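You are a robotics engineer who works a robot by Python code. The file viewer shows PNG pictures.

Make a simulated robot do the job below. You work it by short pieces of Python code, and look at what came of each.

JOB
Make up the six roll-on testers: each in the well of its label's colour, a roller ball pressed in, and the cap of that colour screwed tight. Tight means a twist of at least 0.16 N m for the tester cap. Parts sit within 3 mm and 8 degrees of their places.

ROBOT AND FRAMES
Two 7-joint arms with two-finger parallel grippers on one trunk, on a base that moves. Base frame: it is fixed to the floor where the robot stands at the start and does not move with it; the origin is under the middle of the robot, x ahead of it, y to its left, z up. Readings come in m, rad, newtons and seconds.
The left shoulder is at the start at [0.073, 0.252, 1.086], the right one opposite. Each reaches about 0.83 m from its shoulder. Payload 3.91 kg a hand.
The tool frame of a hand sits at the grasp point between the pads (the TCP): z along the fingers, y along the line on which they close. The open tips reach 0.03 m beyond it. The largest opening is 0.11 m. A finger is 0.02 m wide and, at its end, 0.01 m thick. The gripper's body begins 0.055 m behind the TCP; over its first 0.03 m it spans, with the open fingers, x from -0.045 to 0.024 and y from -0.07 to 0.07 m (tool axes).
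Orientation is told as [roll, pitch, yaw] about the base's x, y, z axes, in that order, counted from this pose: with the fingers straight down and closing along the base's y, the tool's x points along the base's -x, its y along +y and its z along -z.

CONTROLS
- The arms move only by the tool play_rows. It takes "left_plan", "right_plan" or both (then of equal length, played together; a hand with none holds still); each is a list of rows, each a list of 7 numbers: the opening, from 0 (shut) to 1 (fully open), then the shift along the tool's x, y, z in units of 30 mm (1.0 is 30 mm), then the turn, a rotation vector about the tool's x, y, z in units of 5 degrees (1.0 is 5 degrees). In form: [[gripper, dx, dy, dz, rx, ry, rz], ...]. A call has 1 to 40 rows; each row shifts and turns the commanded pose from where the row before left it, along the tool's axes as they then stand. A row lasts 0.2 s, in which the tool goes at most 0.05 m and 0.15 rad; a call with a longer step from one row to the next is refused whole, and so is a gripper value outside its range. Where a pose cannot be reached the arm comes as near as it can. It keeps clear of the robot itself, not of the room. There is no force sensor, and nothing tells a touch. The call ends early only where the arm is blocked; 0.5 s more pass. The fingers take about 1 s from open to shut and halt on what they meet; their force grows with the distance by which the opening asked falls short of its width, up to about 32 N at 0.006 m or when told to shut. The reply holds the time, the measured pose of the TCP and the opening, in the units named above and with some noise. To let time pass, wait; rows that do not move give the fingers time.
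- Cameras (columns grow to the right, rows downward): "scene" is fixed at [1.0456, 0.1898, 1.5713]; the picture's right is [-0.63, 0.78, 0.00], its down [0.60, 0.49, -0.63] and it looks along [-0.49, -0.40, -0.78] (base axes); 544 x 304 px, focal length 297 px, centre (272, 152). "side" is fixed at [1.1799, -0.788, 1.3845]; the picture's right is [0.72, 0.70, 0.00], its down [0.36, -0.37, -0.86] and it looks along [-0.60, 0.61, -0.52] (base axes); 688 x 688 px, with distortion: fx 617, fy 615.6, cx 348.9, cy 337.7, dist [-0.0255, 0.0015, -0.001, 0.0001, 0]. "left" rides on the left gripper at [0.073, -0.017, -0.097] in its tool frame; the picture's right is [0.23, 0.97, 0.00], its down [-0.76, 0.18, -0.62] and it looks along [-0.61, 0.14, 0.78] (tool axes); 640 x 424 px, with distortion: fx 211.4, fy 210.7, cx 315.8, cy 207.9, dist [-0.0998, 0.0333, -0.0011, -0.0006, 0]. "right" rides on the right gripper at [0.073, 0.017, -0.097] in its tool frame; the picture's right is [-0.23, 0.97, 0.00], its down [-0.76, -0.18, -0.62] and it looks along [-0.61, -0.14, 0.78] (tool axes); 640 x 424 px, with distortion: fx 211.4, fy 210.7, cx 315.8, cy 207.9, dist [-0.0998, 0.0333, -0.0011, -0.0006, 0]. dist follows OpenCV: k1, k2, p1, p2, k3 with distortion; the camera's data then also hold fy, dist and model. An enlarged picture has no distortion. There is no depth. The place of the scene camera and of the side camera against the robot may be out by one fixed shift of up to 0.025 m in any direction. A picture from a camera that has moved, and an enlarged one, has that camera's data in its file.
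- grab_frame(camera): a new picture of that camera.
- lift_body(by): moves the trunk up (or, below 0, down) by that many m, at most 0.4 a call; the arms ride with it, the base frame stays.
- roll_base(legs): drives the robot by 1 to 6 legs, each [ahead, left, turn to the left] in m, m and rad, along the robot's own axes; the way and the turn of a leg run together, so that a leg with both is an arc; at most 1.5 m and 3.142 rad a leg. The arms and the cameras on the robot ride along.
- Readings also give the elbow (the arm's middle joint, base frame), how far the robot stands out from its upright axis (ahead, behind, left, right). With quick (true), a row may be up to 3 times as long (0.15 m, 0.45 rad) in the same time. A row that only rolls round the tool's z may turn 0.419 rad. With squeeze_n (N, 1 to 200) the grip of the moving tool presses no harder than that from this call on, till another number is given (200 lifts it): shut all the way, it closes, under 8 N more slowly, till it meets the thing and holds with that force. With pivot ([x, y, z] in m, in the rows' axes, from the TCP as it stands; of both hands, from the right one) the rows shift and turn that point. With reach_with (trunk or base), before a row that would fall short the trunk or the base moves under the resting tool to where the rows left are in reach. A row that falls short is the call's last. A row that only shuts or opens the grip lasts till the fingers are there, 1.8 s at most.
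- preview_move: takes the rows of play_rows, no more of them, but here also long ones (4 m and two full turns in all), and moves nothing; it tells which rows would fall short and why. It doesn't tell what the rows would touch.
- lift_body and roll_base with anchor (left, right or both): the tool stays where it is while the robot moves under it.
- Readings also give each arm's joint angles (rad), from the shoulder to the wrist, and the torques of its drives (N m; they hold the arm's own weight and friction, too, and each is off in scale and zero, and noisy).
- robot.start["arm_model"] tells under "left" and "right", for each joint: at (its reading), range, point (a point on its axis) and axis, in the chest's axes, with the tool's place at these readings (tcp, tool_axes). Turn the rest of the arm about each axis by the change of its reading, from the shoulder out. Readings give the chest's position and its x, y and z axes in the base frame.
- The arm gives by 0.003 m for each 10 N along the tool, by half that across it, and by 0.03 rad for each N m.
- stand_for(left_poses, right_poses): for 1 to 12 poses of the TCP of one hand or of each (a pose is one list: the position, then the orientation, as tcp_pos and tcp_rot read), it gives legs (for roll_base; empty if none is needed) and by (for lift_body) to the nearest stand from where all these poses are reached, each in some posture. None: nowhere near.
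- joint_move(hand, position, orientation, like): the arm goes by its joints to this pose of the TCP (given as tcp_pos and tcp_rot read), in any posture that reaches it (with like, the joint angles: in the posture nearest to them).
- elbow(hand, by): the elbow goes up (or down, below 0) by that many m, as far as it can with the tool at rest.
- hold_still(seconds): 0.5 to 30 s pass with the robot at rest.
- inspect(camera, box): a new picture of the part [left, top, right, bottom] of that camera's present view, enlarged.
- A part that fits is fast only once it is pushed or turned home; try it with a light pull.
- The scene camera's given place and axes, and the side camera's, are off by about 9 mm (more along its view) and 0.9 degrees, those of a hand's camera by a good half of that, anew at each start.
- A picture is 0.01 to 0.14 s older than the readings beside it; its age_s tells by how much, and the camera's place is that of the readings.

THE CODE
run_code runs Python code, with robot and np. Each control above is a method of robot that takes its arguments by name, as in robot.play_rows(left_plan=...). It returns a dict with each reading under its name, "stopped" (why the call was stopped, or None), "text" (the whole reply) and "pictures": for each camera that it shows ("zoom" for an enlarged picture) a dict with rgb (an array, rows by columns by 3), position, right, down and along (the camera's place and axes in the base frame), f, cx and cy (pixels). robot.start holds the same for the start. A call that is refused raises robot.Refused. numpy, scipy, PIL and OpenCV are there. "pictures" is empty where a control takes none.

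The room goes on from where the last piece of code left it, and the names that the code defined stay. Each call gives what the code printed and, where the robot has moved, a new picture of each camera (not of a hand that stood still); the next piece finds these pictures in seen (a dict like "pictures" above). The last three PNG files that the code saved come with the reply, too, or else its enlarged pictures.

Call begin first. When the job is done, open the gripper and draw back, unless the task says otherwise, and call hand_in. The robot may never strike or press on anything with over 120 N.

Request:
begin()

```text
The code runs in /workdir/runs/start0.
clock: 0.0
left_tcp_pos: [0.3609, 0.0598, 1.1394]
left_tcp_rot: [0.0, 0.001, 0.001]
left_grip_width: 0.1098
left_joint angles: [2.405, 0.339, -1.107, 1.897, 2.054, -1.981, 1.73]
left_joint torques: [15.28, 0.88, 7.26, -3.9, 0.11, -0.04, -0.11]
left_elbow: [0.3785, 0.3359, 1.1919]
right_tcp_pos: [0.3476, -0.3305, 1.0704]
right_tcp_rot: [-0.001, -0.002, 0.001]
right_grip_width: 0.1098
right_joint angles: [0.419, 2.056, 0.524, 2.239, -0.963, 1.546, -2.32]
right_joint torques: [5.45, 11.07, 5.63, -3.32, 0.06, 0.01, -0.06]
right_elbow: [0.1187, -0.5375, 1.2506]
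trunk travel left (down, up): [-0.35, 0.164]
robot x, y, heading: [0.0019, 0.0035, 0.004]
stands out: [0.448, 0.306, 0.406, 0.619]
chest position: [0.0565, -0.0002, 1.0963]
chest axes: [[0.8595, 0.0, -0.5112], [0.0, 1.0, 0.0], [0.5112, 0.0, 0.8595]]
at 0 s; pictures: scene, right, left, side
```

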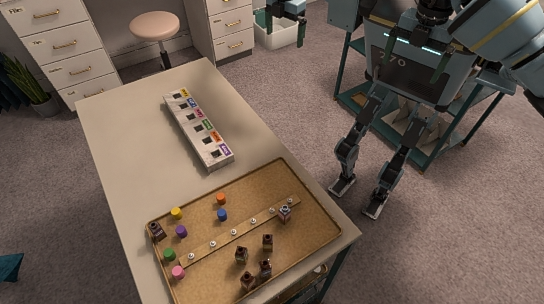

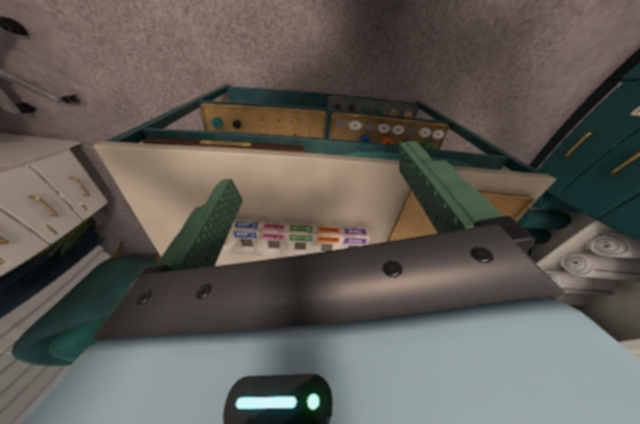

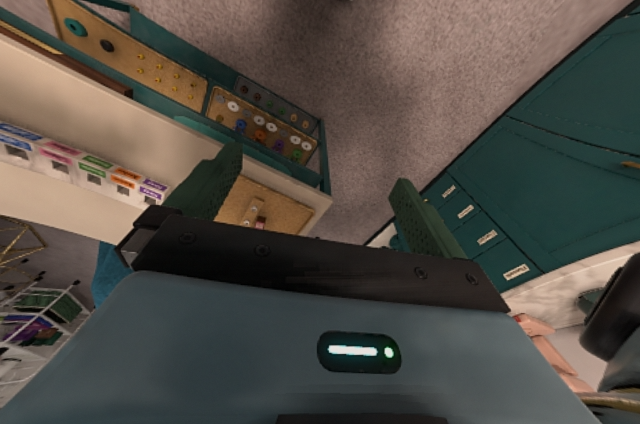

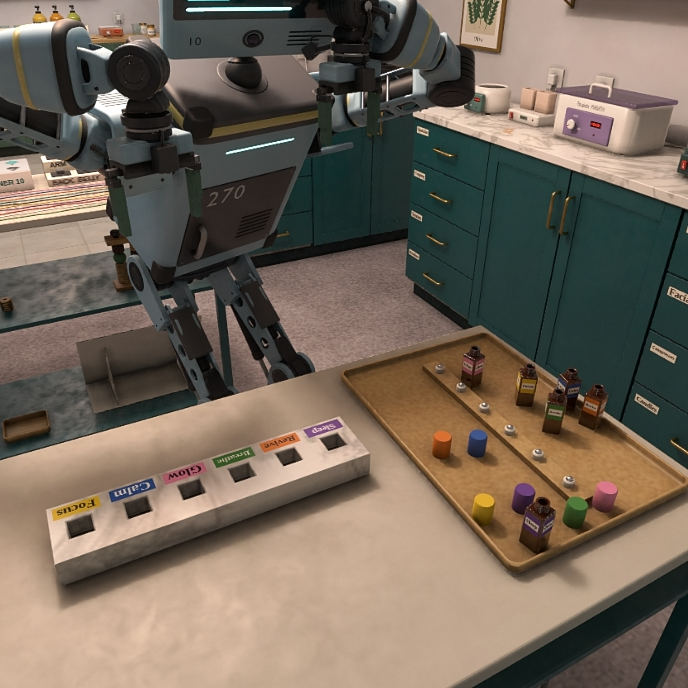

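```python
import numpy as np, json
from PIL import Image
print(robot.start.keys())
for k,v in robot.start['pictures'].items():
    print(k,{a:b for a,b in v.items() if a!='rgb'})
print(robot.start['arm_model'])
r=robot.inspect(camera='side',box=[410,320,640,570])
Image.fromarray(r['pictures']['zoom']['rgb']).save('a.png')
print({a:b for a,b in r['pictures']['zoom'].items() if a!='rgb'}, r['pictures']['zoom']['rgb'].shape)
r=robot.inspect(camera='side',box=[30,400,390,600])
Image.fromarray(r['pictures']['zoom']['rgb']).save('b.png')
r=robot.inspect(camera='scene',box=[135,170,315,304])
Image.fromarray(r['pictures']['zoom']['rgb']).save('c.png')
print(r['text'])
```

```text
dict_keys(['stopped', 'text', 'clock', 'left_tcp_pos', 'left_tcp_rot', 'left_grip_width', 'left_joint angles', 'left_joint torques', 'left_elbow', 'right_tcp_pos', 'right_tcp_rot', 'right_grip_width', 'right_joint angles', 'right_joint torques', 'right_elbow', 'trunk travel left (down, up)', 'robot x, y, heading', 'stands out', 'chest position', 'chest axes', 'pictures', 'arm_model'])
scene {'position': array([1.0456, 0.1898, 1.5713]), 'right': array([-0.6299,  0.7767,  0.    ]), 'down': array([ 0.6038,  0.4896, -0.629 ]), 'along': array([-0.4886, -0.3962, -0.7774]), 'f': 297.3, 'cx': 272.0, 'cy': 152.0, 'age_s': 0.108}
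right {'position': array([ 0.2732, -0.3153,  1.1677]), 'right': array([2.267e-01, 9.740e-01, 8.000e-04]), 'down': array([ 0.7603, -0.1774,  0.6249]), 'along': array([ 0.6087, -0.141 , -0.7807]), 'f': 211.4, 'cx': 315.8, 'cy': 207.9, 'fy': 210.7, 'dist': array([-0.0998,  0.0333, -0.0011, -0.0006,  0.    ]), 'model': 'radial', 'age_s': 0.018}
left {'position': array([0.2868, 0.0439, 1.2353]), 'right': array([-0.2295,  0.9733, -0.0017]), 'down': array([0.7607, 0.1805, 0.6235]), 'along': array([ 0.6071,  0.1417, -0.7818]), 'f': 211.4, 'cx': 315.8, 'cy': 207.9, 'fy': 210.7, 'dist': array([-0.0998,  0.0333, -0.0011, -0.0006,  0.    ]), 'model': 'radial', 'age_s': 0.029}
side {'position': array([ 1.1799, -0.788 ,  1.3845]), 'right': array([0.7171, 0.6969, 0.    ]), 'down': array([ 0.3603, -0.3708, -0.856 ]), 'along': array([-0.5966,  0.6138, -0.517 ]), 'f': 617.0, 'cx': 348.9, 'cy': 337.7, 'fy': 615.6, 'dist': array([-0.0255,  0.0015, -0.001 ,  0.0001,  0.    ]), 'model': 'radial', 'age_s': 0.082}
{'left': {'at': [2.40489, 0.33877, -1.10689, 1.89665, 2.05478, -1.98112, 1.72927], 'range': [[-1.15192, 2.96706], [-0.40143, 2.56563], [-2.56563, 2.56563], [0.03491, 2.51327], [-2.86234, 2.86234], [-2.00713, 2.00713], [-3.00197, 3.00197]], 'point': [[0.02, 0.182, 0.0], [0.02, 0.252, 0.0], [0.0833, 0.2852, 0.0697], [0.2269, 0.3373, 0.2481], [0.2115, 0.2496, 0.2995], [0.143, 0.0605, 0.3558], [0.1712, 0.0605, 0.3085]], 'axis': [[0.0, -1.0, 0.0], [-0.7407, 0.0, 0.6719], [-0.6337, -0.3324, -0.6986], [0.7623, -0.422, -0.4908], [0.3276, 0.9055, -0.2697], [-0.8488, 0.1567, -0.505], [-0.5113, 0.0004, 0.8594]], 'slides': [False, False, False, False, False, False, False], 'tcp': [0.2402, 0.0604, 0.1925], 'tool_axes': [[-0.8594, -0.0013, -0.5113], [-0.0009, 1.0, -0.001], [0.5113, -0.0004, -0.8594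]]}, 'right': {'at': [0.4187, 2.05635, 0.52273, 2.23996, -0.96342, 1.54619, -2.32007], 'range': [[-1.15192, 2.96706], [-0.40143, 2.56563], [-2.56563, 2.56563], [0.03491, 2.51327], [-2.86234, 2.86234], [-2.00713, 2.00713], [-3.00197, 3.00197]], 'point': [[0.02, -0.182, 0.0], [0.02, -0.252, 0.0], [0.0011, -0.3403, 0.0426], [-0.0248, -0.5393, 0.1646], [0.0409, -0.4839, 0.2209], [0.1658, -0.3311, 0.2895], [0.194, -0.3311, 0.2423]], 'axis': [[0.0, -1.0, 0.0], [-0.9136, 0.0, -0.4066], [-0.1898, -0.8844, 0.4264], [-0.7677, 0.4044, 0.4971], [0.5978, 0.7314, 0.3281], [-0.6277, 0.6817, -0.3759], [0.5132, -0.0007, -0.8583]], 'slides': [False, False, False, False, False, False, False], 'tcp': [0.2633, -0.3312, 0.1264], 'tool_axes': [[-0.8583, 0.0007, -0.5132], [0.0009, 1.0, -0.0002], [0.5132, -0.0007, -0.8583]]}}
{'position': array([ 1.1799, -0.788 ,  1.3845]), 'right': array([0.7171, 0.6969, 0.    ]), 'down': array([ 0.3603, -0.3708, -0.856 ]), 'along': array([-0.5966,  0.6138, -0.517 ]), 'f': 1676.8, 'cx': -138.6, 'cy': 48.2, 'age_s': 0.082} (688, 688, 3)
2.27 times; it has an f, cx and cy of its own
at 0 s; pictures: a.png, b.png, c.png
```

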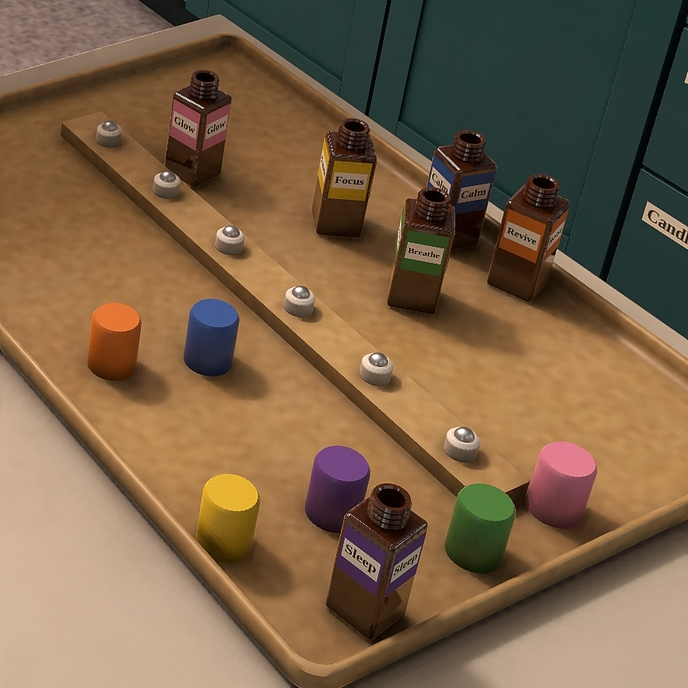

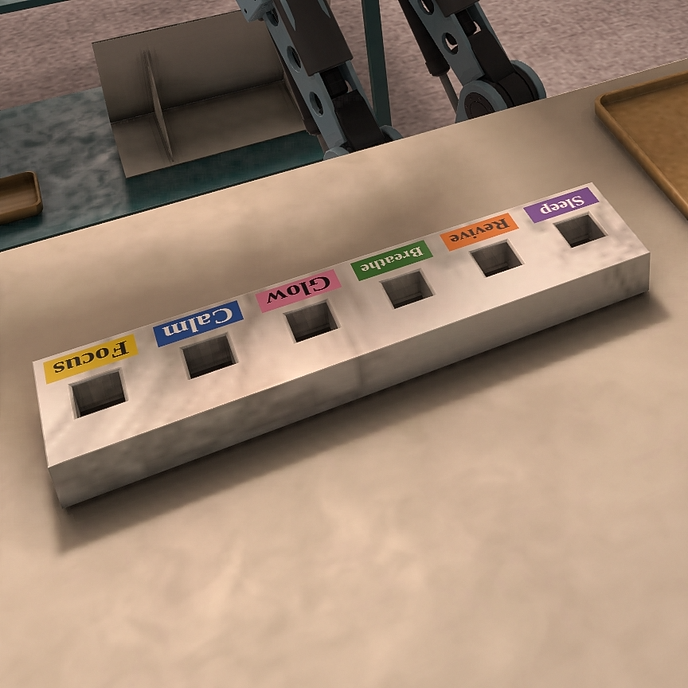

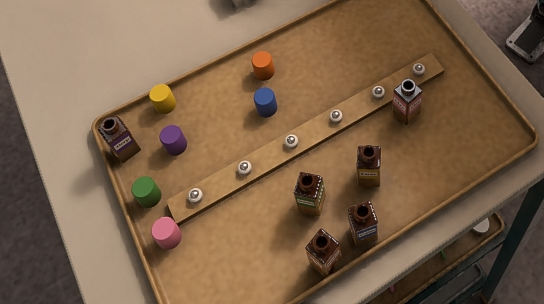

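```python
import cv2, time, pickle
from scipy.spatial.transform import Rotation as Rot
from scipy.optimize import least_squares
from PIL import ImageDraw
np.set_printoptions(precision=4,suppress=True,linewidth=160)
R0=np.diag([-1.,1,-1])
def rpy2R(rpy): return Rot.from_euler('xyz',rpy).as_matrix()@R0
def R2rpy(R): return Rot.from_matrix(R@R0.T).as_euler('xyz')
def camR(c): 
    M=np.array([c['right'],c['down'],c['along']],float)
    U,_,Vt=np.linalg.svd(M); return U@Vt
def camK(c): return np.array([[c['f'],0,c['cx']],[0,c.get('fy',c['f']),c['cy']],[0,0,1.]])
def camD(c): return np.array(c.get('dist',np.zeros(5)),float)
def proj(c,P):
    P=np.atleast_2d(np.array(P,float)); Q=(P-c['position'])@camR(c).T
    uv,_=cv2.projectPoints(Q,np.zeros(3),np.zeros(3),camK(c),camD(c)); return uv.reshape(-1,2)
def ray(c,uv):
    n=cv2.undistortPointsIter(np.array(uv,float).reshape(-1,1,2),camK(c),camD(c),None,None,(cv2.TERM_CRITERIA_COUNT|cv2.TERM_CRITERIA_EPS,100,1e-10)).reshape(-1,2)[0]
    d=camR(c).T@np.array([n[0],n[1],1.]); return d/np.linalg.norm(d)
def onz(c,uv,z):
    d=ray(c,uv); return c['position']+d*(z-c['position'][2])/d[2]
def tri(obs):
    A=np.zeros((3,3));b=np.zeros(3)
    for c,uv in obs:
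        d=ray(c,uv);M=np.eye(3)-np.outer(d,d);A+=M;b+=M@c['position']
    P=np.linalg.solve(A,b)
    return P,[float(np.linalg.norm(np.cross(P-c['position'],ray(c,uv)))) for c,uv in obs]
def zoom(cam,box,name=None,scale=1):
    c=robot.inspect(camera=cam,box=[int(b) for b in box])['pictures']['zoom']
    if name: save(c['rgb'],name,scale)
    return c
def save(rgb,name,scale=1):
    im=Image.fromarray(rgb)
    if scale!=1: im=im.resize((int(im.width*scale),int(im.height*scale)),Image.BICUBIC)
    im.save(name)
zs_tray=zoom('side',[410,320,640,570])
zc_tray=zoom('scene',[135,170,315,304],'c.png',2)
zc_blk=zoom('scene',[150,80,250,180],'b.png',2)
zs_blk=zoom('side',[30,400,390,600])
print(zc_tray['rgb'].shape,zc_blk['rgb'].shape)
```

```text
(304, 544, 3) (304, 544, 3)
at 0 s; pictures: c.png, b.png
```

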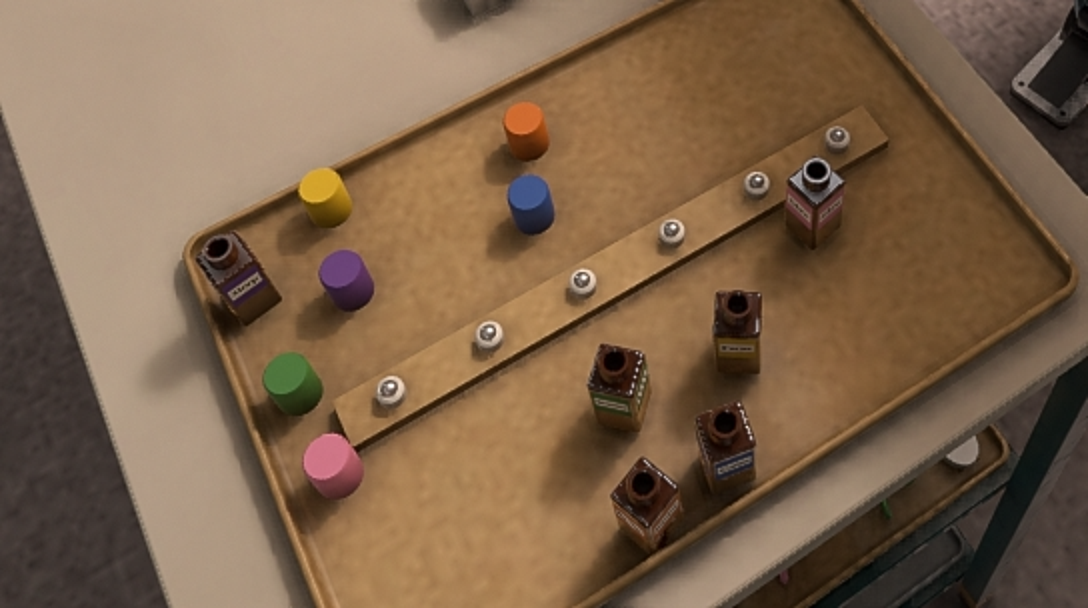

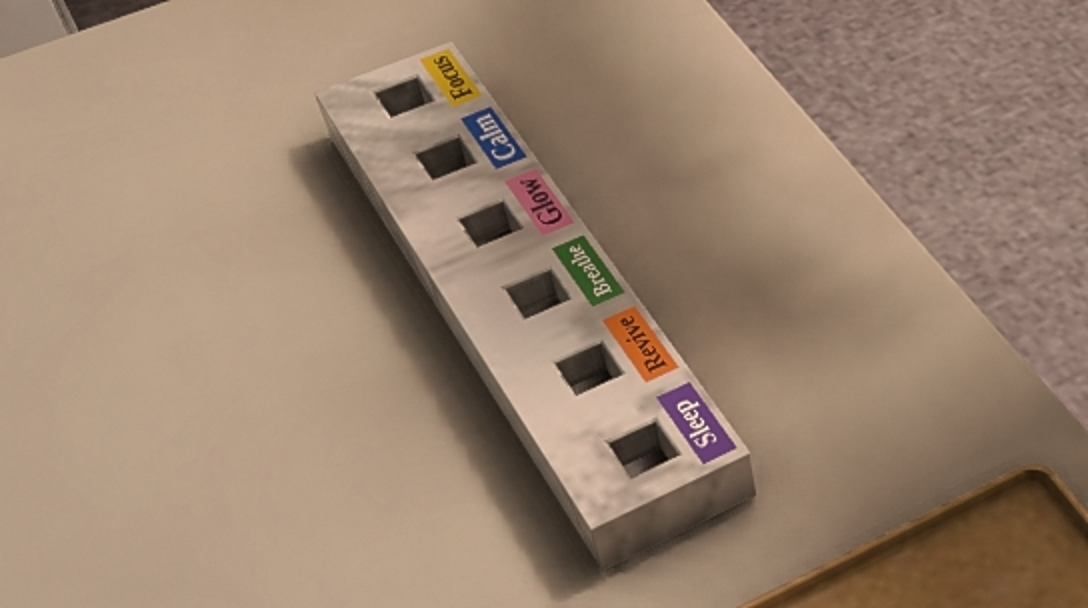

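```python
pts={
'b_pink':((204,77),(816,171)),'b_yellow':((354,126),(738,303)),'b_blue':((470,137),(728,422)),'b_green':((433,195),(613,360)),'b_orange':((542,183),(644,483)),'b_purple':((390,494),(220,248)),
'c_orange':((115,318),(524,117)),'c_blue':((213,313),(529,191)),'c_yellow':((230,491),(322,185)),'c_purple':((339,462),(343,267)),'c_green':((485,501),(288,370)),'c_pink':((565,460),(328,453)),
'r0':((109,127),(838,135)),'r1':((167,178),(757,181)),'r2':((230,233),(672,229)),'r3':((300,293),(582,279)),'r4':((377,361),(488,332)),'r5':((463,435),(389,388))}
P0={}
for k,(a,b) in pts.items():
    P,e=tri([(zs_tray,a),(zc_tray,np.array(b)/2)]);P0[k]=P;print(k,P,np.round(e,4))
ptw={'w_yellow':((98,392),(404,96)),'w_blue':((208,356),(445,158)),'w_pink':((311,321),(490,224)),'w_green':((407,289),(537,294)),'w_orange':((496,258),(589,368)),'w_purple':((581,230),(644,448)),
'k1':((33,361),(453,42)),'k2':((49,467),(316,94)),'k3':((650,250),(591,529)),'k4':((593,182),(750,453)),'k3b':((648,293),(603,571))}
for k,(a,b) in ptw.items():
    P,e=tri([(zs_blk,a),(zc_blk,np.array(b)/2)]);P0[k]=P;print(k,P,np.round(e,4))
```

```text
b_pink [ 0.7248 -0.0276  0.8469] [0.005 0.005]
b_yellow [ 0.8175 -0.0117  0.8463] [0.0048 0.0048]
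b_blue [0.8709 0.0256 0.8451] [0.0043 0.0043]
b_green [ 0.8848 -0.044   0.8473] [0.0038 0.0038]
b_orange [0.9213 0.0115 0.8446] [0.0035 0.0035]
b_purple [ 0.9795 -0.262   0.8517] [0.0037 0.0037]
c_orange [ 0.7968 -0.2088  0.8107] [0.0053 0.0053]
c_blue [ 0.8316 -0.1693  0.8101] [0.0048 0.0048]
c_yellow [ 0.9101 -0.2719  0.8118] [0.0045 0.0045]
c_purple [ 0.9369 -0.2201  0.811 ] [0.0039 0.0039]
c_green [ 0.9976 -0.1958  0.8113] [0.004 0.004]
c_pink [ 1.0126 -0.1431  0.8091] [0.0034 0.0034]
r0 [ 0.6728 -0.0475  0.7962] [0.0055 0.0055]
r1 [ 0.7316 -0.0678  0.796 ] [0.0053 0.0053]
r2 [ 0.7902 -0.0881  0.7963] [0.0048 0.0048]
r3 [ 0.8491 -0.1086  0.7974] [0.0044 0.0044]
r4 [ 0.9077 -0.1291  0.7974] [0.0039 0.0039]
r5 [ 0.9662 -0.1491  0.7981] [0.0033 0.0033]
w_yellow [ 0.5923 -0.648   0.8185] [0.005 0.005]
w_blue [ 0.6135 -0.5844  0.8176] [0.0051 0.0051]
w_pink [ 0.6343 -0.52    0.8171] [0.0051 0.0051]
w_green [ 0.6554 -0.4561  0.8167] [0.0053 0.0053]
w_orange [ 0.6755 -0.3921  0.8163] [0.0054 0.0054]
w_purple [ 0.6966 -0.3278  0.8159] [0.006 0.006]
k1 [ 0.5373 -0.6654  0.8182] [0.0049 0.0049]
k2 [ 0.6256 -0.6934  0.8179] [0.005 0.005]
k3 [ 0.7508 -0.3102  0.8176] [0.0049 0.0049]
k4 [ 0.6633 -0.2815  0.8161] [0.0058 0.0058]
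k3b [ 0.7504 -0.3117  0.777 ] [0.0055 0.0055]
at 0 s; pictures: none, as the robot has not moved
```

```python
S=robot.start['pictures']
for uv in [(206,57),(74,101),(361,233),(144,304)]:
    print(uv,onz(S['scene'],uv,0.772))
for uv in [(478,325),(0,458),(687,465),(460,687),(687,560)]:
    print(uv,onz(S['side'],uv,0.772))
print('tray',[onz(S['side'],uv,0.785) for uv in [(343,371),(485,333),(518,570)]])
# feet
print([onz(S['scene'],uv,0.03) for uv in [(330,195),(367,218),(350,175),(390,195)]])
zoom('scene',[280,60,480,260],'a.png',2)
zoom('side',[0,0,420,420],'b.png')
import inspect as _i
print([m for m in dir(robot) if not m.startswith('_')])
```

```text
(206, 57) [ 0.2944 -0.8157  0.772 ]
(74, 101) [ 0.8395 -1.0011  0.772 ]
(361, 233) [0.6137 0.1643 0.772 ]
(144, 304) [ 1.112  -0.1595  0.772 ]
(478, 325) [0.6233 0.1533 0.772 ]
(0, 458) [ 0.3455 -0.6607  0.772 ]
(687, 465) [1.0701 0.0232 0.772 ]
(460, 687) [ 1.0222 -0.4672  0.772 ]
(687, 560) [ 1.1303 -0.1501  0.772 ]
tray [array([ 0.5584, -0.1632,  0.785 ]), array([0.6621, 0.1169, 0.785 ]), array([ 0.9935, -0.3146,  0.785 ])]
[array([ 0.1153, -0.1188,  0.03  ]), array([0.1114, 0.1237, 0.03  ]), array([-0.0872, -0.0986,  0.03  ]), array([-0.1103,  0.1594,  0.03  ])]
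['Refused', 'start']
at 0 s; pictures: a.png, b.png
```

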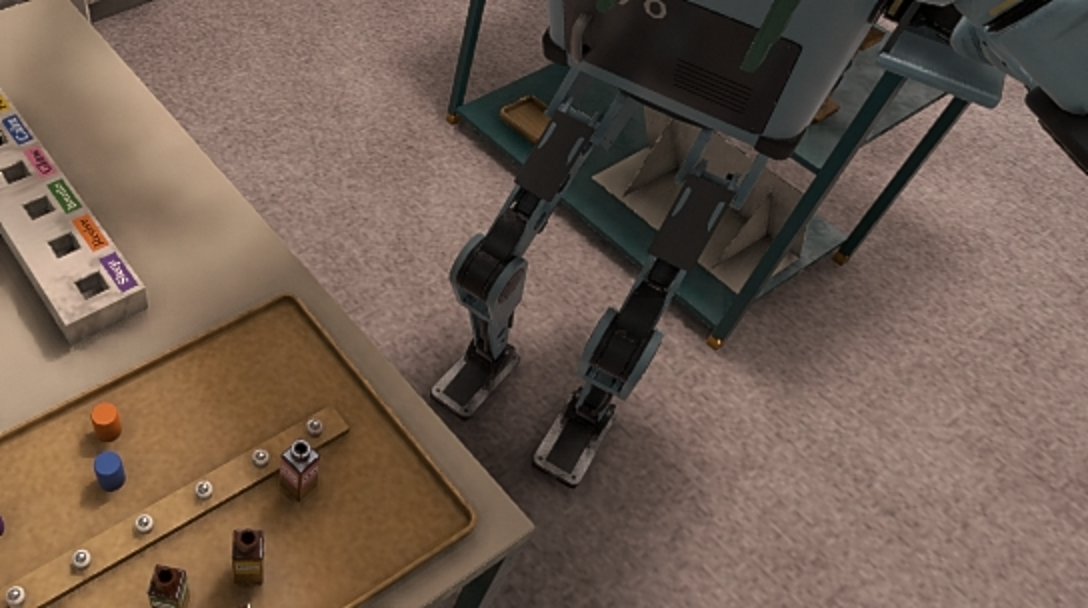

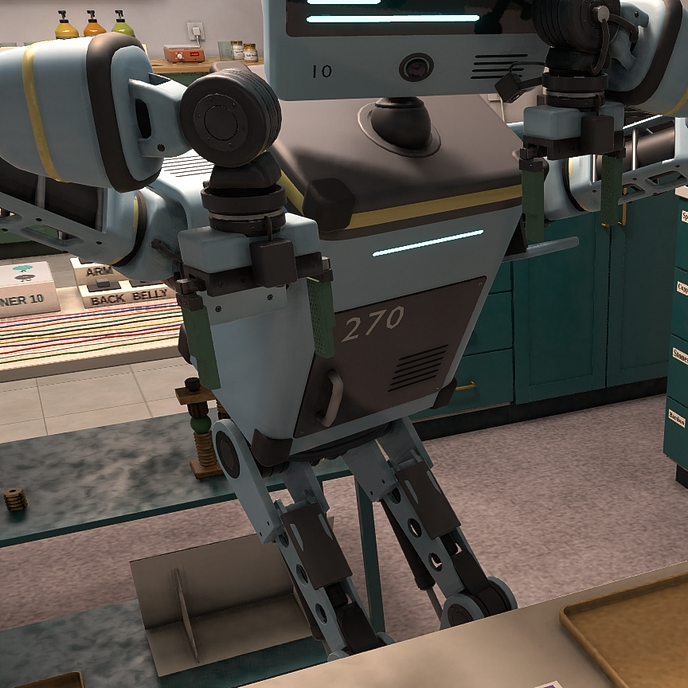

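```python
TH=np.radians(-18.3)
U=np.array([np.cos(TH),np.sin(TH),0]);V=np.array([-np.sin(TH),np.cos(TH),0])
def uv(P): return np.array([P@U,P@V,P[2]])
def W(u,v,z): return U*u+V*v+np.array([0,0,z])
for k,P in P0.items(): print(k,uv(P))
poses=[list(map(float,[P0[k][0],P0[k][1],z,0,0,TH])) for k in ['b_purple','b_orange','c_pink','w_yellow','r0'] for z in (0.82,0.93)]
for kw in ({'right_poses':poses},{'left_poses':poses}):
    try:
        r=robot.stand_for(**kw);print(r['text'])
    except Exception as e: print(e)
```

```text
b_pink [0.6969 0.2014 0.8469]
b_yellow [0.7798 0.2455 0.8463]
b_blue [0.8188 0.2978 0.8451]
b_green [0.8539 0.236  0.8473]
b_orange [0.8711 0.3002 0.8446]
b_purple [1.0122 0.0588 0.8517]
c_orange [0.8221 0.0519 0.8107]
c_blue [0.8427 0.1004 0.8101]
c_yellow [0.9495 0.0276 0.8118]
c_purple [0.9586 0.0852 0.811 ]
c_green [1.0087 0.1273 0.8113]
c_pink [1.0063 0.1821 0.8091]
r0 [0.6536 0.1662 0.7962]
r1 [0.7159 0.1654 0.796 ]
r2 [0.7779 0.1645 0.7963]
r3 [0.8403 0.1635 0.7974]
r4 [0.9023 0.1625 0.7974]
r5 [0.9642 0.1618 0.7981]
w_yellow [ 0.7658 -0.4292  0.8185]
w_blue [ 0.766  -0.3622  0.8176]
w_pink [ 0.7655 -0.2946  0.8171]
w_green [ 0.7655 -0.2273  0.8167]
w_orange [ 0.7644 -0.1601  0.8163]
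w_purple [ 0.7643 -0.0925  0.8159]
k1 [ 0.719  -0.4631  0.8182]
k2 [ 0.8117 -0.4619  0.8179]
k3 [ 0.8102 -0.0588  0.8176]
k4 [ 0.7181 -0.059   0.8161]
k3b [ 0.8103 -0.0603  0.777 ]
legs: [[0.225, 0.0, 0.0], [0.0, 0.0, 0.524]]
by: -0.1
legs: [[0.225, -0.075, 0.0], [0.0, 0.0, -1.571]]
by: -0.2
at 0 s; pictures: scene, side
```

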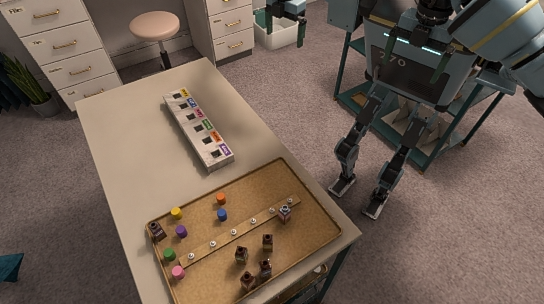

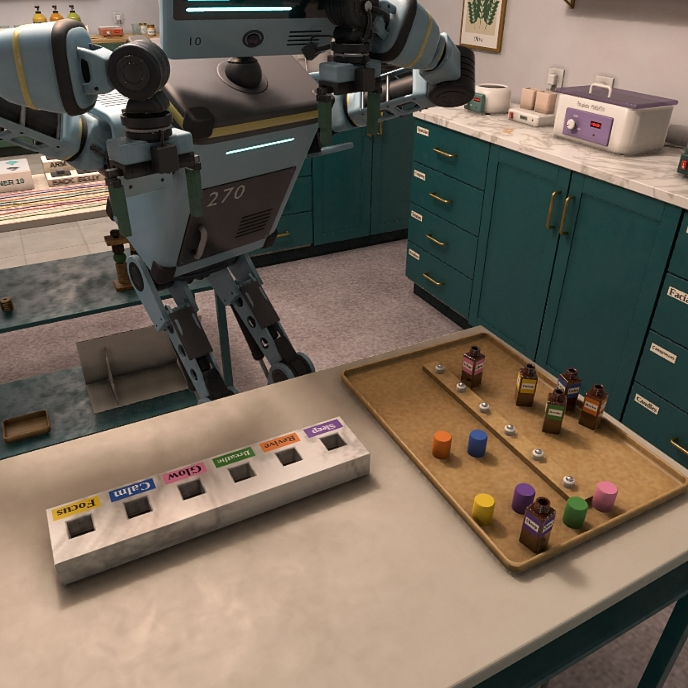

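```python
last=robot.start
def show(r,keys=None):
    for k,v in r.items():
        if k in('text','pictures','arm_model'): continue
        if keys is None or any(s in k for s in keys): print(k,v)
r=robot.lift_body(by=-0.1);last=r;print(r['text'])
r=robot.hold_still(seconds=0.5);show(r)
r=robot.hold_still(seconds=0.5);show(r)
```

```text
clock: 1.8
left_tcp_pos: [0.3705, 0.0605, 1.0293]
left_tcp_rot: [-0.003, 0.043, 0.001]
left_grip_width: 0.1098
left_joint angles: [2.421, 0.321, -1.059, 1.922, 2.049, -2.011, 1.777]
left_joint torques: [15.36, 0.91, 7.21, -3.1, 0.04, 0.07, -0.15]
left_elbow: [0.4018, 0.3323, 1.074]
right_tcp_pos: [0.3465, -0.3308, 0.9707]
right_tcp_rot: [-0.003, -0.002, 0.001]
right_grip_width: 0.1098
right_joint angles: [0.504, 1.972, 0.588, 2.297, -0.984, 1.613, -2.257]
right_joint torques: [4.87, 10.91, 5.22, -2.91, -0.01, -0.06, -0.08]
right_elbow: [0.1363, -0.5533, 1.1287]
trunk travel left (down, up): [-0.25, 0.264]
robot x, y, heading: [0.0018, 0.0035, 0.004]
stands out: [0.47, 0.322, 0.401, 0.63]
chest position: [0.0735, 0.0007, 1.0017]
chest axes: [[0.8067, -0.0001, -0.591], [0.0, 1.0, -0.0001], [0.591, 0.0001, 0.8067]]
the left hand was carried 0.01 m aside
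stopped None
clock 2.3
left_tcp_pos [0.3716, 0.0605, 1.0283]
left_tcp_rot [-0.003, 0.042, 0.002]
left_grip_width 0.1098
left_joint angles [2.421, 0.321, -1.059, 1.923, 2.049, -2.009, 1.777]
left_joint torques [15.53, 0.64, 6.87, -3.32, 0.13, 0.0, -0.12]
left_elbow [0.4034, 0.3342, 1.0747]
right_tcp_pos [0.3471, -0.331, 0.9702]
right_tcp_rot [-0.003, 0.0, 0.001]
right_grip_width 0.1098
right_joint angles [0.503, 1.972, 0.586, 2.297, -0.984, 1.613, -2.258]
right_joint torques [4.91, 11.57, 5.65, -3.21, 0.11, 0.04, -0.07]
right_elbow [0.1363, -0.5533, 1.1287]
trunk travel left (down, up) [-0.25, 0.264]
robot x, y, heading [0.0019, 0.0035, 0.004]
stands out [0.471, 0.321, 0.401, 0.63]
chest position [0.0739, 0.0006, 1.0017]
chest axes [[0.8064, 0.0, -0.5913], [0.0, 1.0, 0.0], [0.5913, 0.0, 0.8064]]
stopped None
clock 2.9
left_tcp_pos [0.3717, 0.0605, 1.0282]
left_tcp_rot [-0.003, 0.042, 0.002]
left_grip_width 0.1098
left_joint angles [2.421, 0.321, -1.059, 1.923, 2.049, -2.009, 1.777]
left_joint torques [15.57, 0.73, 7.34, -3.28, 0.13, -0.01, -0.11]
left_elbow [0.4034, 0.3342, 1.0747]
right_tcp_pos [0.3472, -0.331, 0.9702]
right_tcp_rot [-0.003, 0.0, 0.001]
right_grip_width 0.1098
right_joint angles [0.503, 1.972, 0.586, 2.297, -0.984, 1.613, -2.258]
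right_joint torques [5.04, 11.64, 5.29, -2.73, 0.06, 0.04, -0.06]
right_elbow [0.1341, -0.5519, 1.1337]
trunk travel left (down, up) [-0.25, 0.264]
robot x, y, heading [0.0019, 0.0035, 0.004]
stands out [0.471, 0.321, 0.401, 0.63]
chest position [0.0739, 0.0006, 1.0017]
chest axes [[0.8064, 0.0, -0.5913], [0.0, 1.0, 0.0], [0.5913, 0.0, 0.8064]]
at 3 s; pictures: scene, right, left, side
```

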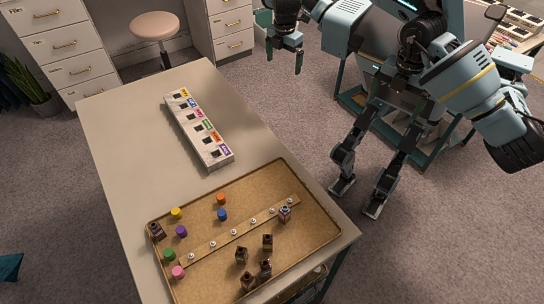

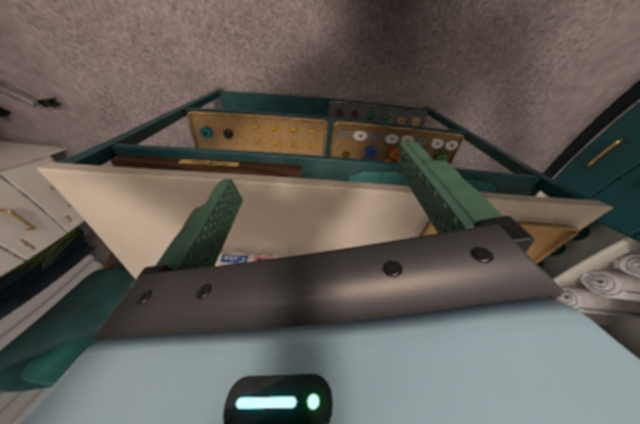

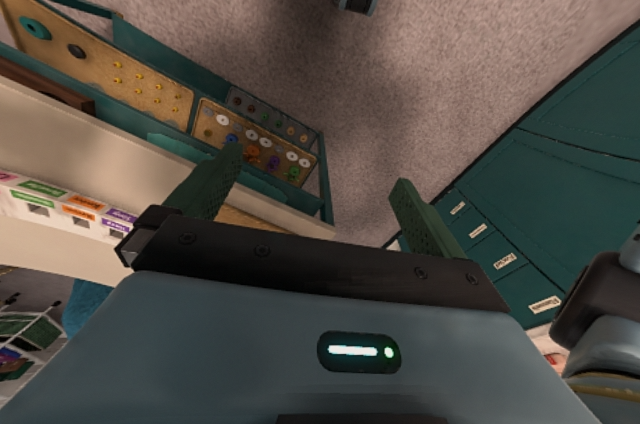

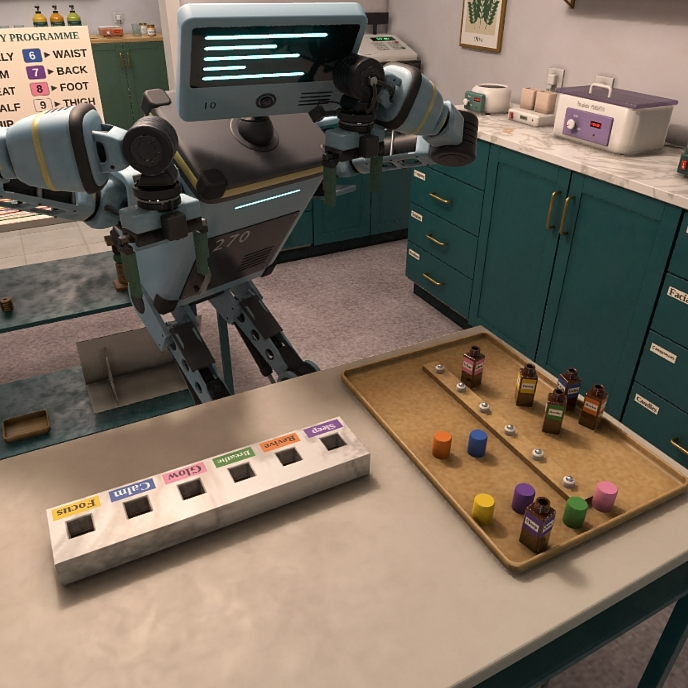

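```python
AM=robot.start['arm_model']
def rodr(a,t):
    K=np.array([[0,-a[2],a[1]],[a[2],0,-a[0]],[-a[1],a[0],0]]);return np.eye(3)+np.sin(t)*K+(1-np.cos(t))*K@K
_AMc={h:dict(ax=[np.array(a)/np.linalg.norm(a) for a in AM[h]['axis']],pt=[np.array(p) for p in AM[h]['point']],at=np.array(AM[h]['at']),rg=np.array(AM[h]['range'])) for h in AM}
def fk(h,q,chest,full=False):
    m=_AMc[h];R=np.eye(3);t=np.zeros(3);pts=[]
    for i in range(7):
        pts.append(R@m['pt'][i]+t)
        Ri=rodr(m['ax'][i],q[i]-m['at'][i]);t=t+R@(m['pt'][i]-Ri@m['pt'][i]);R=R@Ri
    cp,cR=chest
    p=cp+cR@(R@np.array(AM[h]['tcp'])+t);Rt=cR@R@np.array(AM[h]['tool_axes']).T
    if full: return p,Rt,[cp+cR@x for x in pts]
    return p,Rt
def chest_of(r): return np.array(r['chest position']),np.array(r['chest axes']).T
for rr in (robot.start,r):
  for h in ('left','right'):
    p,R=fk(h,rr[h+'_joint angles'],chest_of(rr));print(p,rr[h+'_tcp_pos'],R2rpy(R),rr[h+'_tcp_rot'])
def ik(h,p,R,chest,q0,wmid=0.02):
    rg=_AMc[h]['rg'];mid=rg.mean(1);hw=(rg[:,1]-rg[:,0])/2
    def f(q):
        pp,RR=fk(h,q,chest)
        return np.r_[(pp-p)*100,Rot.from_matrix(RR@R.T).as_rotvec()*20,wmid*((q-mid)/hw)**3*np.array([1,1,1,1,1,1,.1])]
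    s=least_squares(f,np.clip(q0,rg[:,0]+1e-3,rg[:,1]-1e-3),bounds=(rg[:,0],rg[:,1]),max_nfev=60)
    return s.x,np.linalg.norm(s.fun[:6])
def chest_at(x,y,hd,low=0):
    Rz=Rot.from_euler('z',hd).as_matrix();c=chest_of(robot.start if low==0 else r)
    return np.array([x,y,0])+Rz@c[0],Rz@c[1]
for st in [(0.225,0,0.524,0),(0.27,0.0,0.35,0),(0.28,0.02,0.25,0)]:
    ch=chest_at(*st);print(st,'base uv',uv(np.array([st[0],st[1],0])),'sh',uv(ch[0]+ch[1]@np.array([.02,-.252,0])))
    for k in ['b_purple','b_orange','b_pink','c_pink','r0','w_yellow','w_purple']:
        for z in (0.83,0.95):
            p=np.array([*P0[k][:2],z]);q,e=ik('right',p,rpy2R([0,0,TH]),ch,np.array(robot.start['right_joint angles']),0.3)
            print(k,z,np.round(q,2),round(e,3),fk('right',q,ch,True)[2][3])
```

```text
[0.3615 0.0602 1.1389] [0.3609, 0.0598, 1.1394] [-0.0005 -0.001   0.0023] [0.0, 0.001, 0.001]
[ 0.3477 -0.3313  1.0709] [0.3476, -0.3305, 1.0704] [ 0.0006 -0.004  -0.001 ] [-0.001, -0.002, 0.001]
[0.3718 0.0607 1.0289] [0.3717, 0.0605, 1.0282] [-0.0023  0.0425  0.0006] [-0.003, 0.042, 0.002]
[ 0.3468 -0.3305  0.9694] [0.3472, -0.331, 0.9702] [-0.0019  0.0016  0.0007] [-0.003, 0.0, 0.001]
(0.225, 0, 0.524, 0) base uv [0.2136 0.0706 0.    ] sh [ 0.451  -0.042   1.0861]
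b_purple 0.83 [-0.56  2.12  0.46  1.12 -0.99  1.09 -2.48] 0.003 [ 0.7068 -0.3326  1.1465]
b_purple 0.95 [-0.29  2.11  0.46  1.13 -1.05  1.36 -2.46] 0.003 [ 0.6866 -0.3457  1.1904]
b_orange 0.83 [-0.81  2.44  0.95  1.3  -1.26  1.17 -1.81] 0.007 [ 0.7444 -0.2164  1.1301]
b_orange 0.95 [-0.61  2.42  1.01  1.31 -1.19  1.4  -1.83] 0.006 [ 0.7319 -0.2289  1.1809]
b_pink 0.83 [-0.55  2.22  0.76  2.17 -1.56  1.07 -1.17] 0.003 [ 0.7171 -0.2986  1.1677]
b_pink 0.95 [-0.27  2.18  0.84  2.18 -1.26  1.29 -1.28] 0.002 [ 0.6876 -0.3244  1.2162]
c_pink 0.83 [-0.81  2.35  0.75  0.9  -1.    1.19 -2.36] 0.008 [ 0.7404 -0.249   1.1204]
c_pink 0.95 [-0.6   2.34  0.81  0.91 -1.06  1.42 -2.35] 0.007 [ 0.7285 -0.2603  1.1704]
r0 0.83 [-0.5   2.18  0.7   2.37 -1.66  1.07 -1.  ] 0.006 [ 0.7097 -0.3146  1.1702]
r0 0.95 [-0.17  2.13  0.79  2.38 -1.27  1.28 -1.15] 0.005 [ 0.6733 -0.3455  1.2203]
w_yellow 0.83 [-0.34  2.09 -1.57  1.53 -1.99 -1.   -1.61] 0.001 [ 0.6602 -0.3901  1.1754]
w_yellow 0.95 [ 2.03  2.48 -1.43  1.65 -1.57  1.65 -3.  ] 3.338 [ 0.317  -0.5001  1.1095]
w_purple 0.83 [-0.63  1.01  1.1   2.27 -1.81  1.62 -2.11] 0.005 [ 0.4447 -0.506   1.0123]
w_purple 0.95 [ 1.49  2.19 -1.04  2.28 -1.3   1.36 -2.14] 0.005 [ 0.4437 -0.495   1.1979]
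(0.27, 0.0, 0.35, 0) base uv [0.2563 0.0848 0.    ] sh [ 0.4706 -0.0673  1.0861]
b_purple 0.83 [-0.68  2.26  0.69  1.22 -1.11  1.12 -2.35] 0.004 [ 0.7163 -0.3663  1.1432]
b_purple 0.95 [-0.46  2.24  0.73  1.22 -1.11  1.37 -2.35] 0.004 [ 0.6972 -0.3772  1.1886]
b_orange 0.83 [-1.15  2.57  1.56  1.34 -1.65  1.45 -1.71] 0.679 [ 0.7549 -0.2576  1.0522]
b_orange 0.95 [-0.93  2.57  1.56  1.34 -1.5   1.62 -1.71] 0.601 [ 0.7552 -0.2575  1.1173]
b_pink 0.83 [-0.74  2.43  1.    2.15 -1.58  1.14 -1.09] 0.005 [ 0.7395 -0.3081  1.1482]
b_pink 0.95 [-0.49  2.39  1.12  2.16 -1.27  1.31 -1.2 ] 0.004 [ 0.7131 -0.3279  1.2108]
c_pink 0.83 [-0.89  2.51  0.98  0.97 -1.17  1.23 -2.24] 0.01 [ 0.7516 -0.281   1.1108]
c_pink 0.95 [-0.7   2.49  1.03  0.98 -1.16  1.45 -2.24] 0.01 [ 0.7414 -0.2889  1.1637]
r0 0.83 [-0.72  2.4   0.97  2.35 -1.67  1.14 -0.92] 0.006 [ 0.735  -0.3197  1.1517]
r0 0.95 [-0.42  2.34  1.1   2.36 -1.27  1.28 -1.06] 0.005 [ 0.7019 -0.3445  1.2191]
w_yellow 0.83 [ 1.95  2.33 -1.76  1.75 -1.57  1.25 -3.  ] 1.753 [ 0.3221 -0.5281  1.1138]
w_yellow 0.95 [ 2.09  2.36 -1.41  1.75 -1.57  1.71 -3.  ] 2.071 [ 0.3116 -0.5256  1.0954]
w_purple 0.83 [-0.5   1.22  0.91  2.35 -1.81  1.58 -1.98] 0.006 [ 0.4696 -0.5369  1.0232]
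w_purple 0.95 [ 1.2   2.06 -0.71  2.36 -1.29  1.31 -2.04] 0.006 [ 0.465  -0.5194  1.2101]
(0.28, 0.02, 0.25, 0) base uv [0.2596 0.1069 0.    ] sh [ 0.4576 -0.0658  1.0861]
b_purple 0.83 [-0.77  2.36  0.81  1.13 -1.13  1.16 -2.39] 0.006 [ 0.708  -0.3577  1.1318]
b_purple 0.95 [-0.57  2.34  0.87  1.14 -1.13  1.4  -2.39] 0.005 [ 0.6916 -0.3662  1.1801]
b_orange 0.83 [-1.15  2.57  1.56  1.43 -1.67  1.38 -1.71] 3.045 [ 0.7366 -0.2848  1.051 ]
b_orange 0.95 [-0.93  2.57  1.57  1.44 -1.5   1.53 -1.71] 2.961 [ 0.7372 -0.2846  1.1158]
b_pink 0.83 [-0.79  2.49  1.07  2.12 -1.59  1.17 -1.14] 0.006 [ 0.7261 -0.3119  1.1404]
b_pink 0.95 [-0.54  2.46  1.18  2.13 -1.28  1.32 -1.24] 0.005 [ 0.7004 -0.328   1.2072]
c_pink 0.83 [-1.12  2.57  1.51  0.9  -1.56  1.44 -2.25] 0.23 [ 0.7374 -0.2846  1.0588]
c_pink 0.95 [-0.91  2.57  1.5   0.9  -1.49  1.62 -2.25] 0.148 [ 0.7368 -0.2848  1.1194]
r0 0.83 [-0.76  2.45  1.03  2.32 -1.67  1.16 -0.98] 0.007 [ 0.7201 -0.3258  1.1451]
r0 0.95 [-0.47  2.4   1.16  2.33 -1.28  1.29 -1.11] 0.005 [ 0.6876 -0.3461  1.2168]
w_yellow 0.83 [-1.15  0.94  1.4   1.71 -1.59  1.3  -3.  ] 1.835 [ 0.3183 -0.526   1.1012]
w_yellow 0.95 [ 2.07  2.22 -1.4   1.71 -1.57  1.7  -3.  ] 2.139 [ 0.311  -0.5238  1.0981]
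w_purple 0.83 [ 0.66  1.89 -0.57  2.31 -1.62  1.04 -1.93] 0.005 [ 0.507  -0.5138  1.1773]
w_purple 0.95 [ 0.97  2.02 -0.49  2.32 -1.28  1.29 -2.07] 0.004 [ 0.4597 -0.5105  1.216 ]
at 3 s; pictures: none, as the robot has not moved
```

```python
qn=np.array([2.2,0.6,-1.5,1.6,-1.5,1.5,-1.5])
for st in [(0.225,0,0.524,0),(0.27,0.0,0.25,0),(0.30,0.04,0.1,0)]:
    ch=chest_at(*st);print(st,'base uv',uv(np.array([st[0],st[1],0])),'sh',uv(ch[0]+ch[1]@np.array([.02,-.252,0])))
    for k in ['b_purple','b_orange','b_pink','c_pink','r0','w_yellow','w_purple']:
        for z in (0.83,0.95):
            p=np.array([*P0[k][:2],z]);q,e=ik('right',p,rpy2R([0,0,TH-(np.pi/2 if k[0]=='w' else 0)]),ch,qn,0.3)
            print(k,z,np.round(q,2),round(e,3),fk('right',q,ch,True)[2][3])
```

```text
(0.225, 0, 0.524, 0) base uv [0.2136 0.0706 0.    ] sh [ 0.451  -0.042   1.0861]
b_purple 0.83 [ 1.9   1.2  -1.47  1.12 -1.6   1.45 -2.37] 0.002 [ 0.6916 -0.3668  1.0579]
b_purple 0.95 [ 2.21  1.2  -1.54  1.13 -1.59  1.7  -2.37] 0.003 [ 0.692  -0.3677  1.1016]
b_orange 0.83 [ 2.02  0.78 -1.63  1.3  -1.6   1.44 -1.77] 0.001 [ 0.7435 -0.2374  1.0615]
b_orange 0.95 [ 2.27  0.78 -1.67  1.31 -1.46  1.61 -1.78] 0.002 [ 0.7419 -0.2392  1.1242]
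b_pink 0.83 [ 1.94  1.08 -1.6   2.17 -1.73  1.47 -1.2 ] 0.003 [ 0.7107 -0.3339  1.0554]
b_pink 0.95 [ 2.25  1.09 -1.56  2.18 -1.44  1.65 -1.2 ] 0.003 [ 0.7108 -0.3347  1.1122]
c_pink 0.83 [ 1.98  0.89 -1.57  0.9  -1.57  1.45 -2.29] 0.002 [ 0.7351 -0.273   1.0574]
c_pink 0.95 [ 2.24  0.89 -1.64  0.91 -1.52  1.65 -2.28] 0.003 [ 0.7345 -0.2748  1.1152]
r0 0.83 [ 1.9   1.15 -1.59  2.37 -1.78  1.49 -1.07] 0.006 [ 0.6995 -0.3534  1.0517]
r0 0.95 [ 2.23  1.15 -1.51  2.38 -1.41  1.66 -1.06] 0.006 [ 0.7007 -0.3533  1.1084]
w_yellow 0.83 [ 0.85  2.2  -1.86  1.53 -0.12  0.64 -2.37] 0.023 [ 0.5048 -0.4595  1.2482]
w_yellow 0.95 [ 1.15  2.48 -1.67  1.54 -0.67  1.01 -1.99] 0.01 [ 0.4042 -0.4503  1.2843]
w_purple 0.83 [ 1.2   2.08 -1.24  2.27 -1.57  0.94 -0.46] 0.004 [ 0.5005 -0.4836  1.2004]
w_purple 0.95 [ 1.49  2.19 -1.04  2.28 -1.3   1.36 -0.57] 0.005 [ 0.4437 -0.495   1.198 ]
(0.27, 0.0, 0.25, 0) base uv [0.2563 0.0848 0.    ] sh [ 0.4544 -0.0879  1.0861]
b_purple 0.83 [ 2.    0.83 -1.6   1.08 -1.58  1.44 -2.32] 0.001 [ 0.6979 -0.3823  1.0593]
b_purple 0.95 [ 2.25  0.83 -1.66  1.08 -1.49  1.63 -2.32] 0.003 [ 0.6965 -0.3837  1.1194]
b_orange 0.83 [ 2.05  0.36 -1.68  1.13 -1.56  1.43 -1.8 ] 0.001 [ 0.7371 -0.2324  1.0637]
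b_orange 0.95 [ 2.27  0.36 -1.7   1.14 -1.4   1.57 -1.81] 0.002 [ 0.7342 -0.234   1.1353]
b_pink 0.83 [ 2.06  0.66 -1.72  2.05 -1.69  1.43 -1.17] 0.002 [ 0.72   -0.3326  1.0674]
b_pink 0.95 [ 2.31  0.67 -1.63  2.06 -1.4   1.55 -1.19] 0.002 [ 0.7145 -0.3361  1.1407]
c_pink 0.83 [ 2.02  0.47 -1.62  0.75 -1.56  1.45 -2.3 ] 0.002 [ 0.7337 -0.2703  1.0567]
c_pink 0.95 [ 2.24  0.48 -1.69  0.76 -1.45  1.62 -2.29] 0.003 [ 0.7327 -0.2722  1.1226]
r0 0.83 [ 2.05  0.72 -1.74  2.25 -1.74  1.44 -1.02] 0.004 [ 0.7133 -0.3502  1.0646]
r0 0.95 [ 2.31  0.73 -1.6   2.26 -1.39  1.55 -1.04] 0.003 [ 0.7077 -0.3542  1.1397]
w_yellow 0.83 [ 1.02  2.17 -1.46  1.7  -0.93  0.75 -1.72] 0.002 [ 0.4044 -0.5264  1.2326]
w_yellow 0.95 [ 1.48  2.3  -1.3   1.71 -1.19  1.31 -1.58] 0.002 [ 0.318  -0.5246  1.2093]
w_purple 0.83 [ 0.45  1.87 -0.34  2.3  -1.62  1.06 -0.3 ] 0.005 [ 0.5178 -0.5281  1.1722]
w_purple 0.95 [ 0.81  2.   -0.32  2.31 -1.27  1.28 -0.43] 0.004 [ 0.4726 -0.5251  1.2184]
(0.3, 0.04, 0.1, 0) base uv [0.2723 0.1322 0.    ] sh [ 0.4423 -0.0682  1.0861]
b_purple 0.83 [ 2.02  0.69 -1.62  1.02 -1.57  1.44 -2.39] 0.001 [ 0.6907 -0.3635  1.0598]
b_purple 0.95 [ 2.26  0.69 -1.68  1.03 -1.46  1.61 -2.39] 0.002 [ 0.6888 -0.3647  1.1234]
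b_orange 0.83 [ 2.05  0.26 -1.69  1.15 -1.56  1.42 -1.83] 0.002 [ 0.7311 -0.2275  1.0647]
b_orange 0.95 [ 2.28  0.26 -1.7   1.16 -1.39  1.56 -1.83] 0.002 [ 0.7276 -0.2289  1.1383]
b_pink 0.83 [ 2.07  0.58 -1.74  2.08 -1.69  1.42 -1.21] 0.002 [ 0.7067 -0.3317  1.0699]
b_pink 0.95 [ 2.32  0.59 -1.63  2.09 -1.39  1.53 -1.24] 0.002 [ 0.6998 -0.3352  1.1457]
c_pink 0.83 [ 2.02  0.34 -1.63  0.72 -1.56  1.45 -2.35] 0.002 [ 0.7273 -0.2553  1.0564]
c_pink 0.95 [ 2.23  0.35 -1.69  0.73 -1.44  1.61 -2.35] 0.003 [ 0.7262 -0.2572  1.1236]
r0 0.83 [ 2.06  0.65 -1.76  2.28 -1.74  1.43 -1.07] 0.004 [ 0.6975 -0.3516  1.067 ]
r0 0.95 [ 2.32  0.66 -1.6   2.29 -1.38  1.54 -1.1 ] 0.004 [ 0.6902 -0.3556  1.1445]
w_yellow 0.83 [ 1.04  2.04 -1.27  1.6  -1.07  0.9  -1.69] 0.001 [ 0.3779 -0.5172  1.1995]
w_yellow 0.95 [ 1.27  2.16 -1.12  1.61 -1.14  1.28 -1.66] 0.001 [ 0.3296 -0.5042  1.2147]
w_purple 0.83 [ 1.34  1.54 -1.02  2.25 -1.73  1.42 -0.43] 0.004 [ 0.469  -0.5299  1.0716]
w_purple 0.95 [ 1.72  1.54 -0.99  2.26 -1.45  1.73 -0.43] 0.005 [ 0.4692 -0.5301  1.0886]
at 3 s; pictures: none, as the robot has not moved
```

```python
r=robot.lift_body(by=0.1);last=r;print(r['text'])
z1=zoom('side',[150,230,350,430],'a.png')
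z2=zoom('scene',[310,90,450,230],'b.png',2)
```

```text
clock: 4.6
left_tcp_pos: [0.3721, 0.0598, 1.1272]
left_tcp_rot: [-0.001, 0.045, 0.001]
left_grip_width: 0.1098
left_joint angles: [2.339, 0.328, -1.089, 1.868, 2.03, -2.011, 1.71]
left_joint torques: [16.55, 0.32, 7.83, -3.59, 0.21, -0.14, -0.07]
left_elbow: [0.3842, 0.3337, 1.1752]
right_tcp_pos: [0.3473, -0.3312, 1.0697]
right_tcp_rot: [0.003, -0.004, -0.001]
right_grip_width: 0.1098
right_joint angles: [0.377, 2.021, 0.578, 2.241, -0.983, 1.574, -2.3]
right_joint torques: [6.06, 10.46, 5.91, -3.1, 0.13, 0.04, -0.06]
right_elbow: [0.1224, -0.5425, 1.2395]
trunk travel left (down, up): [-0.35, 0.164]
robot x, y, heading: [0.0019, 0.0035, 0.004]
stands out: [0.46, 0.306, 0.403, 0.623]
chest position: [0.0566, -0.0002, 1.0967]
chest axes: [[0.8599, 0.0, -0.5105], [0.0, 1.0, 0.0], [0.5105, 0.0, 0.8599]]
at 5 s; pictures: scene, right, left, side, a.png, b.png
```

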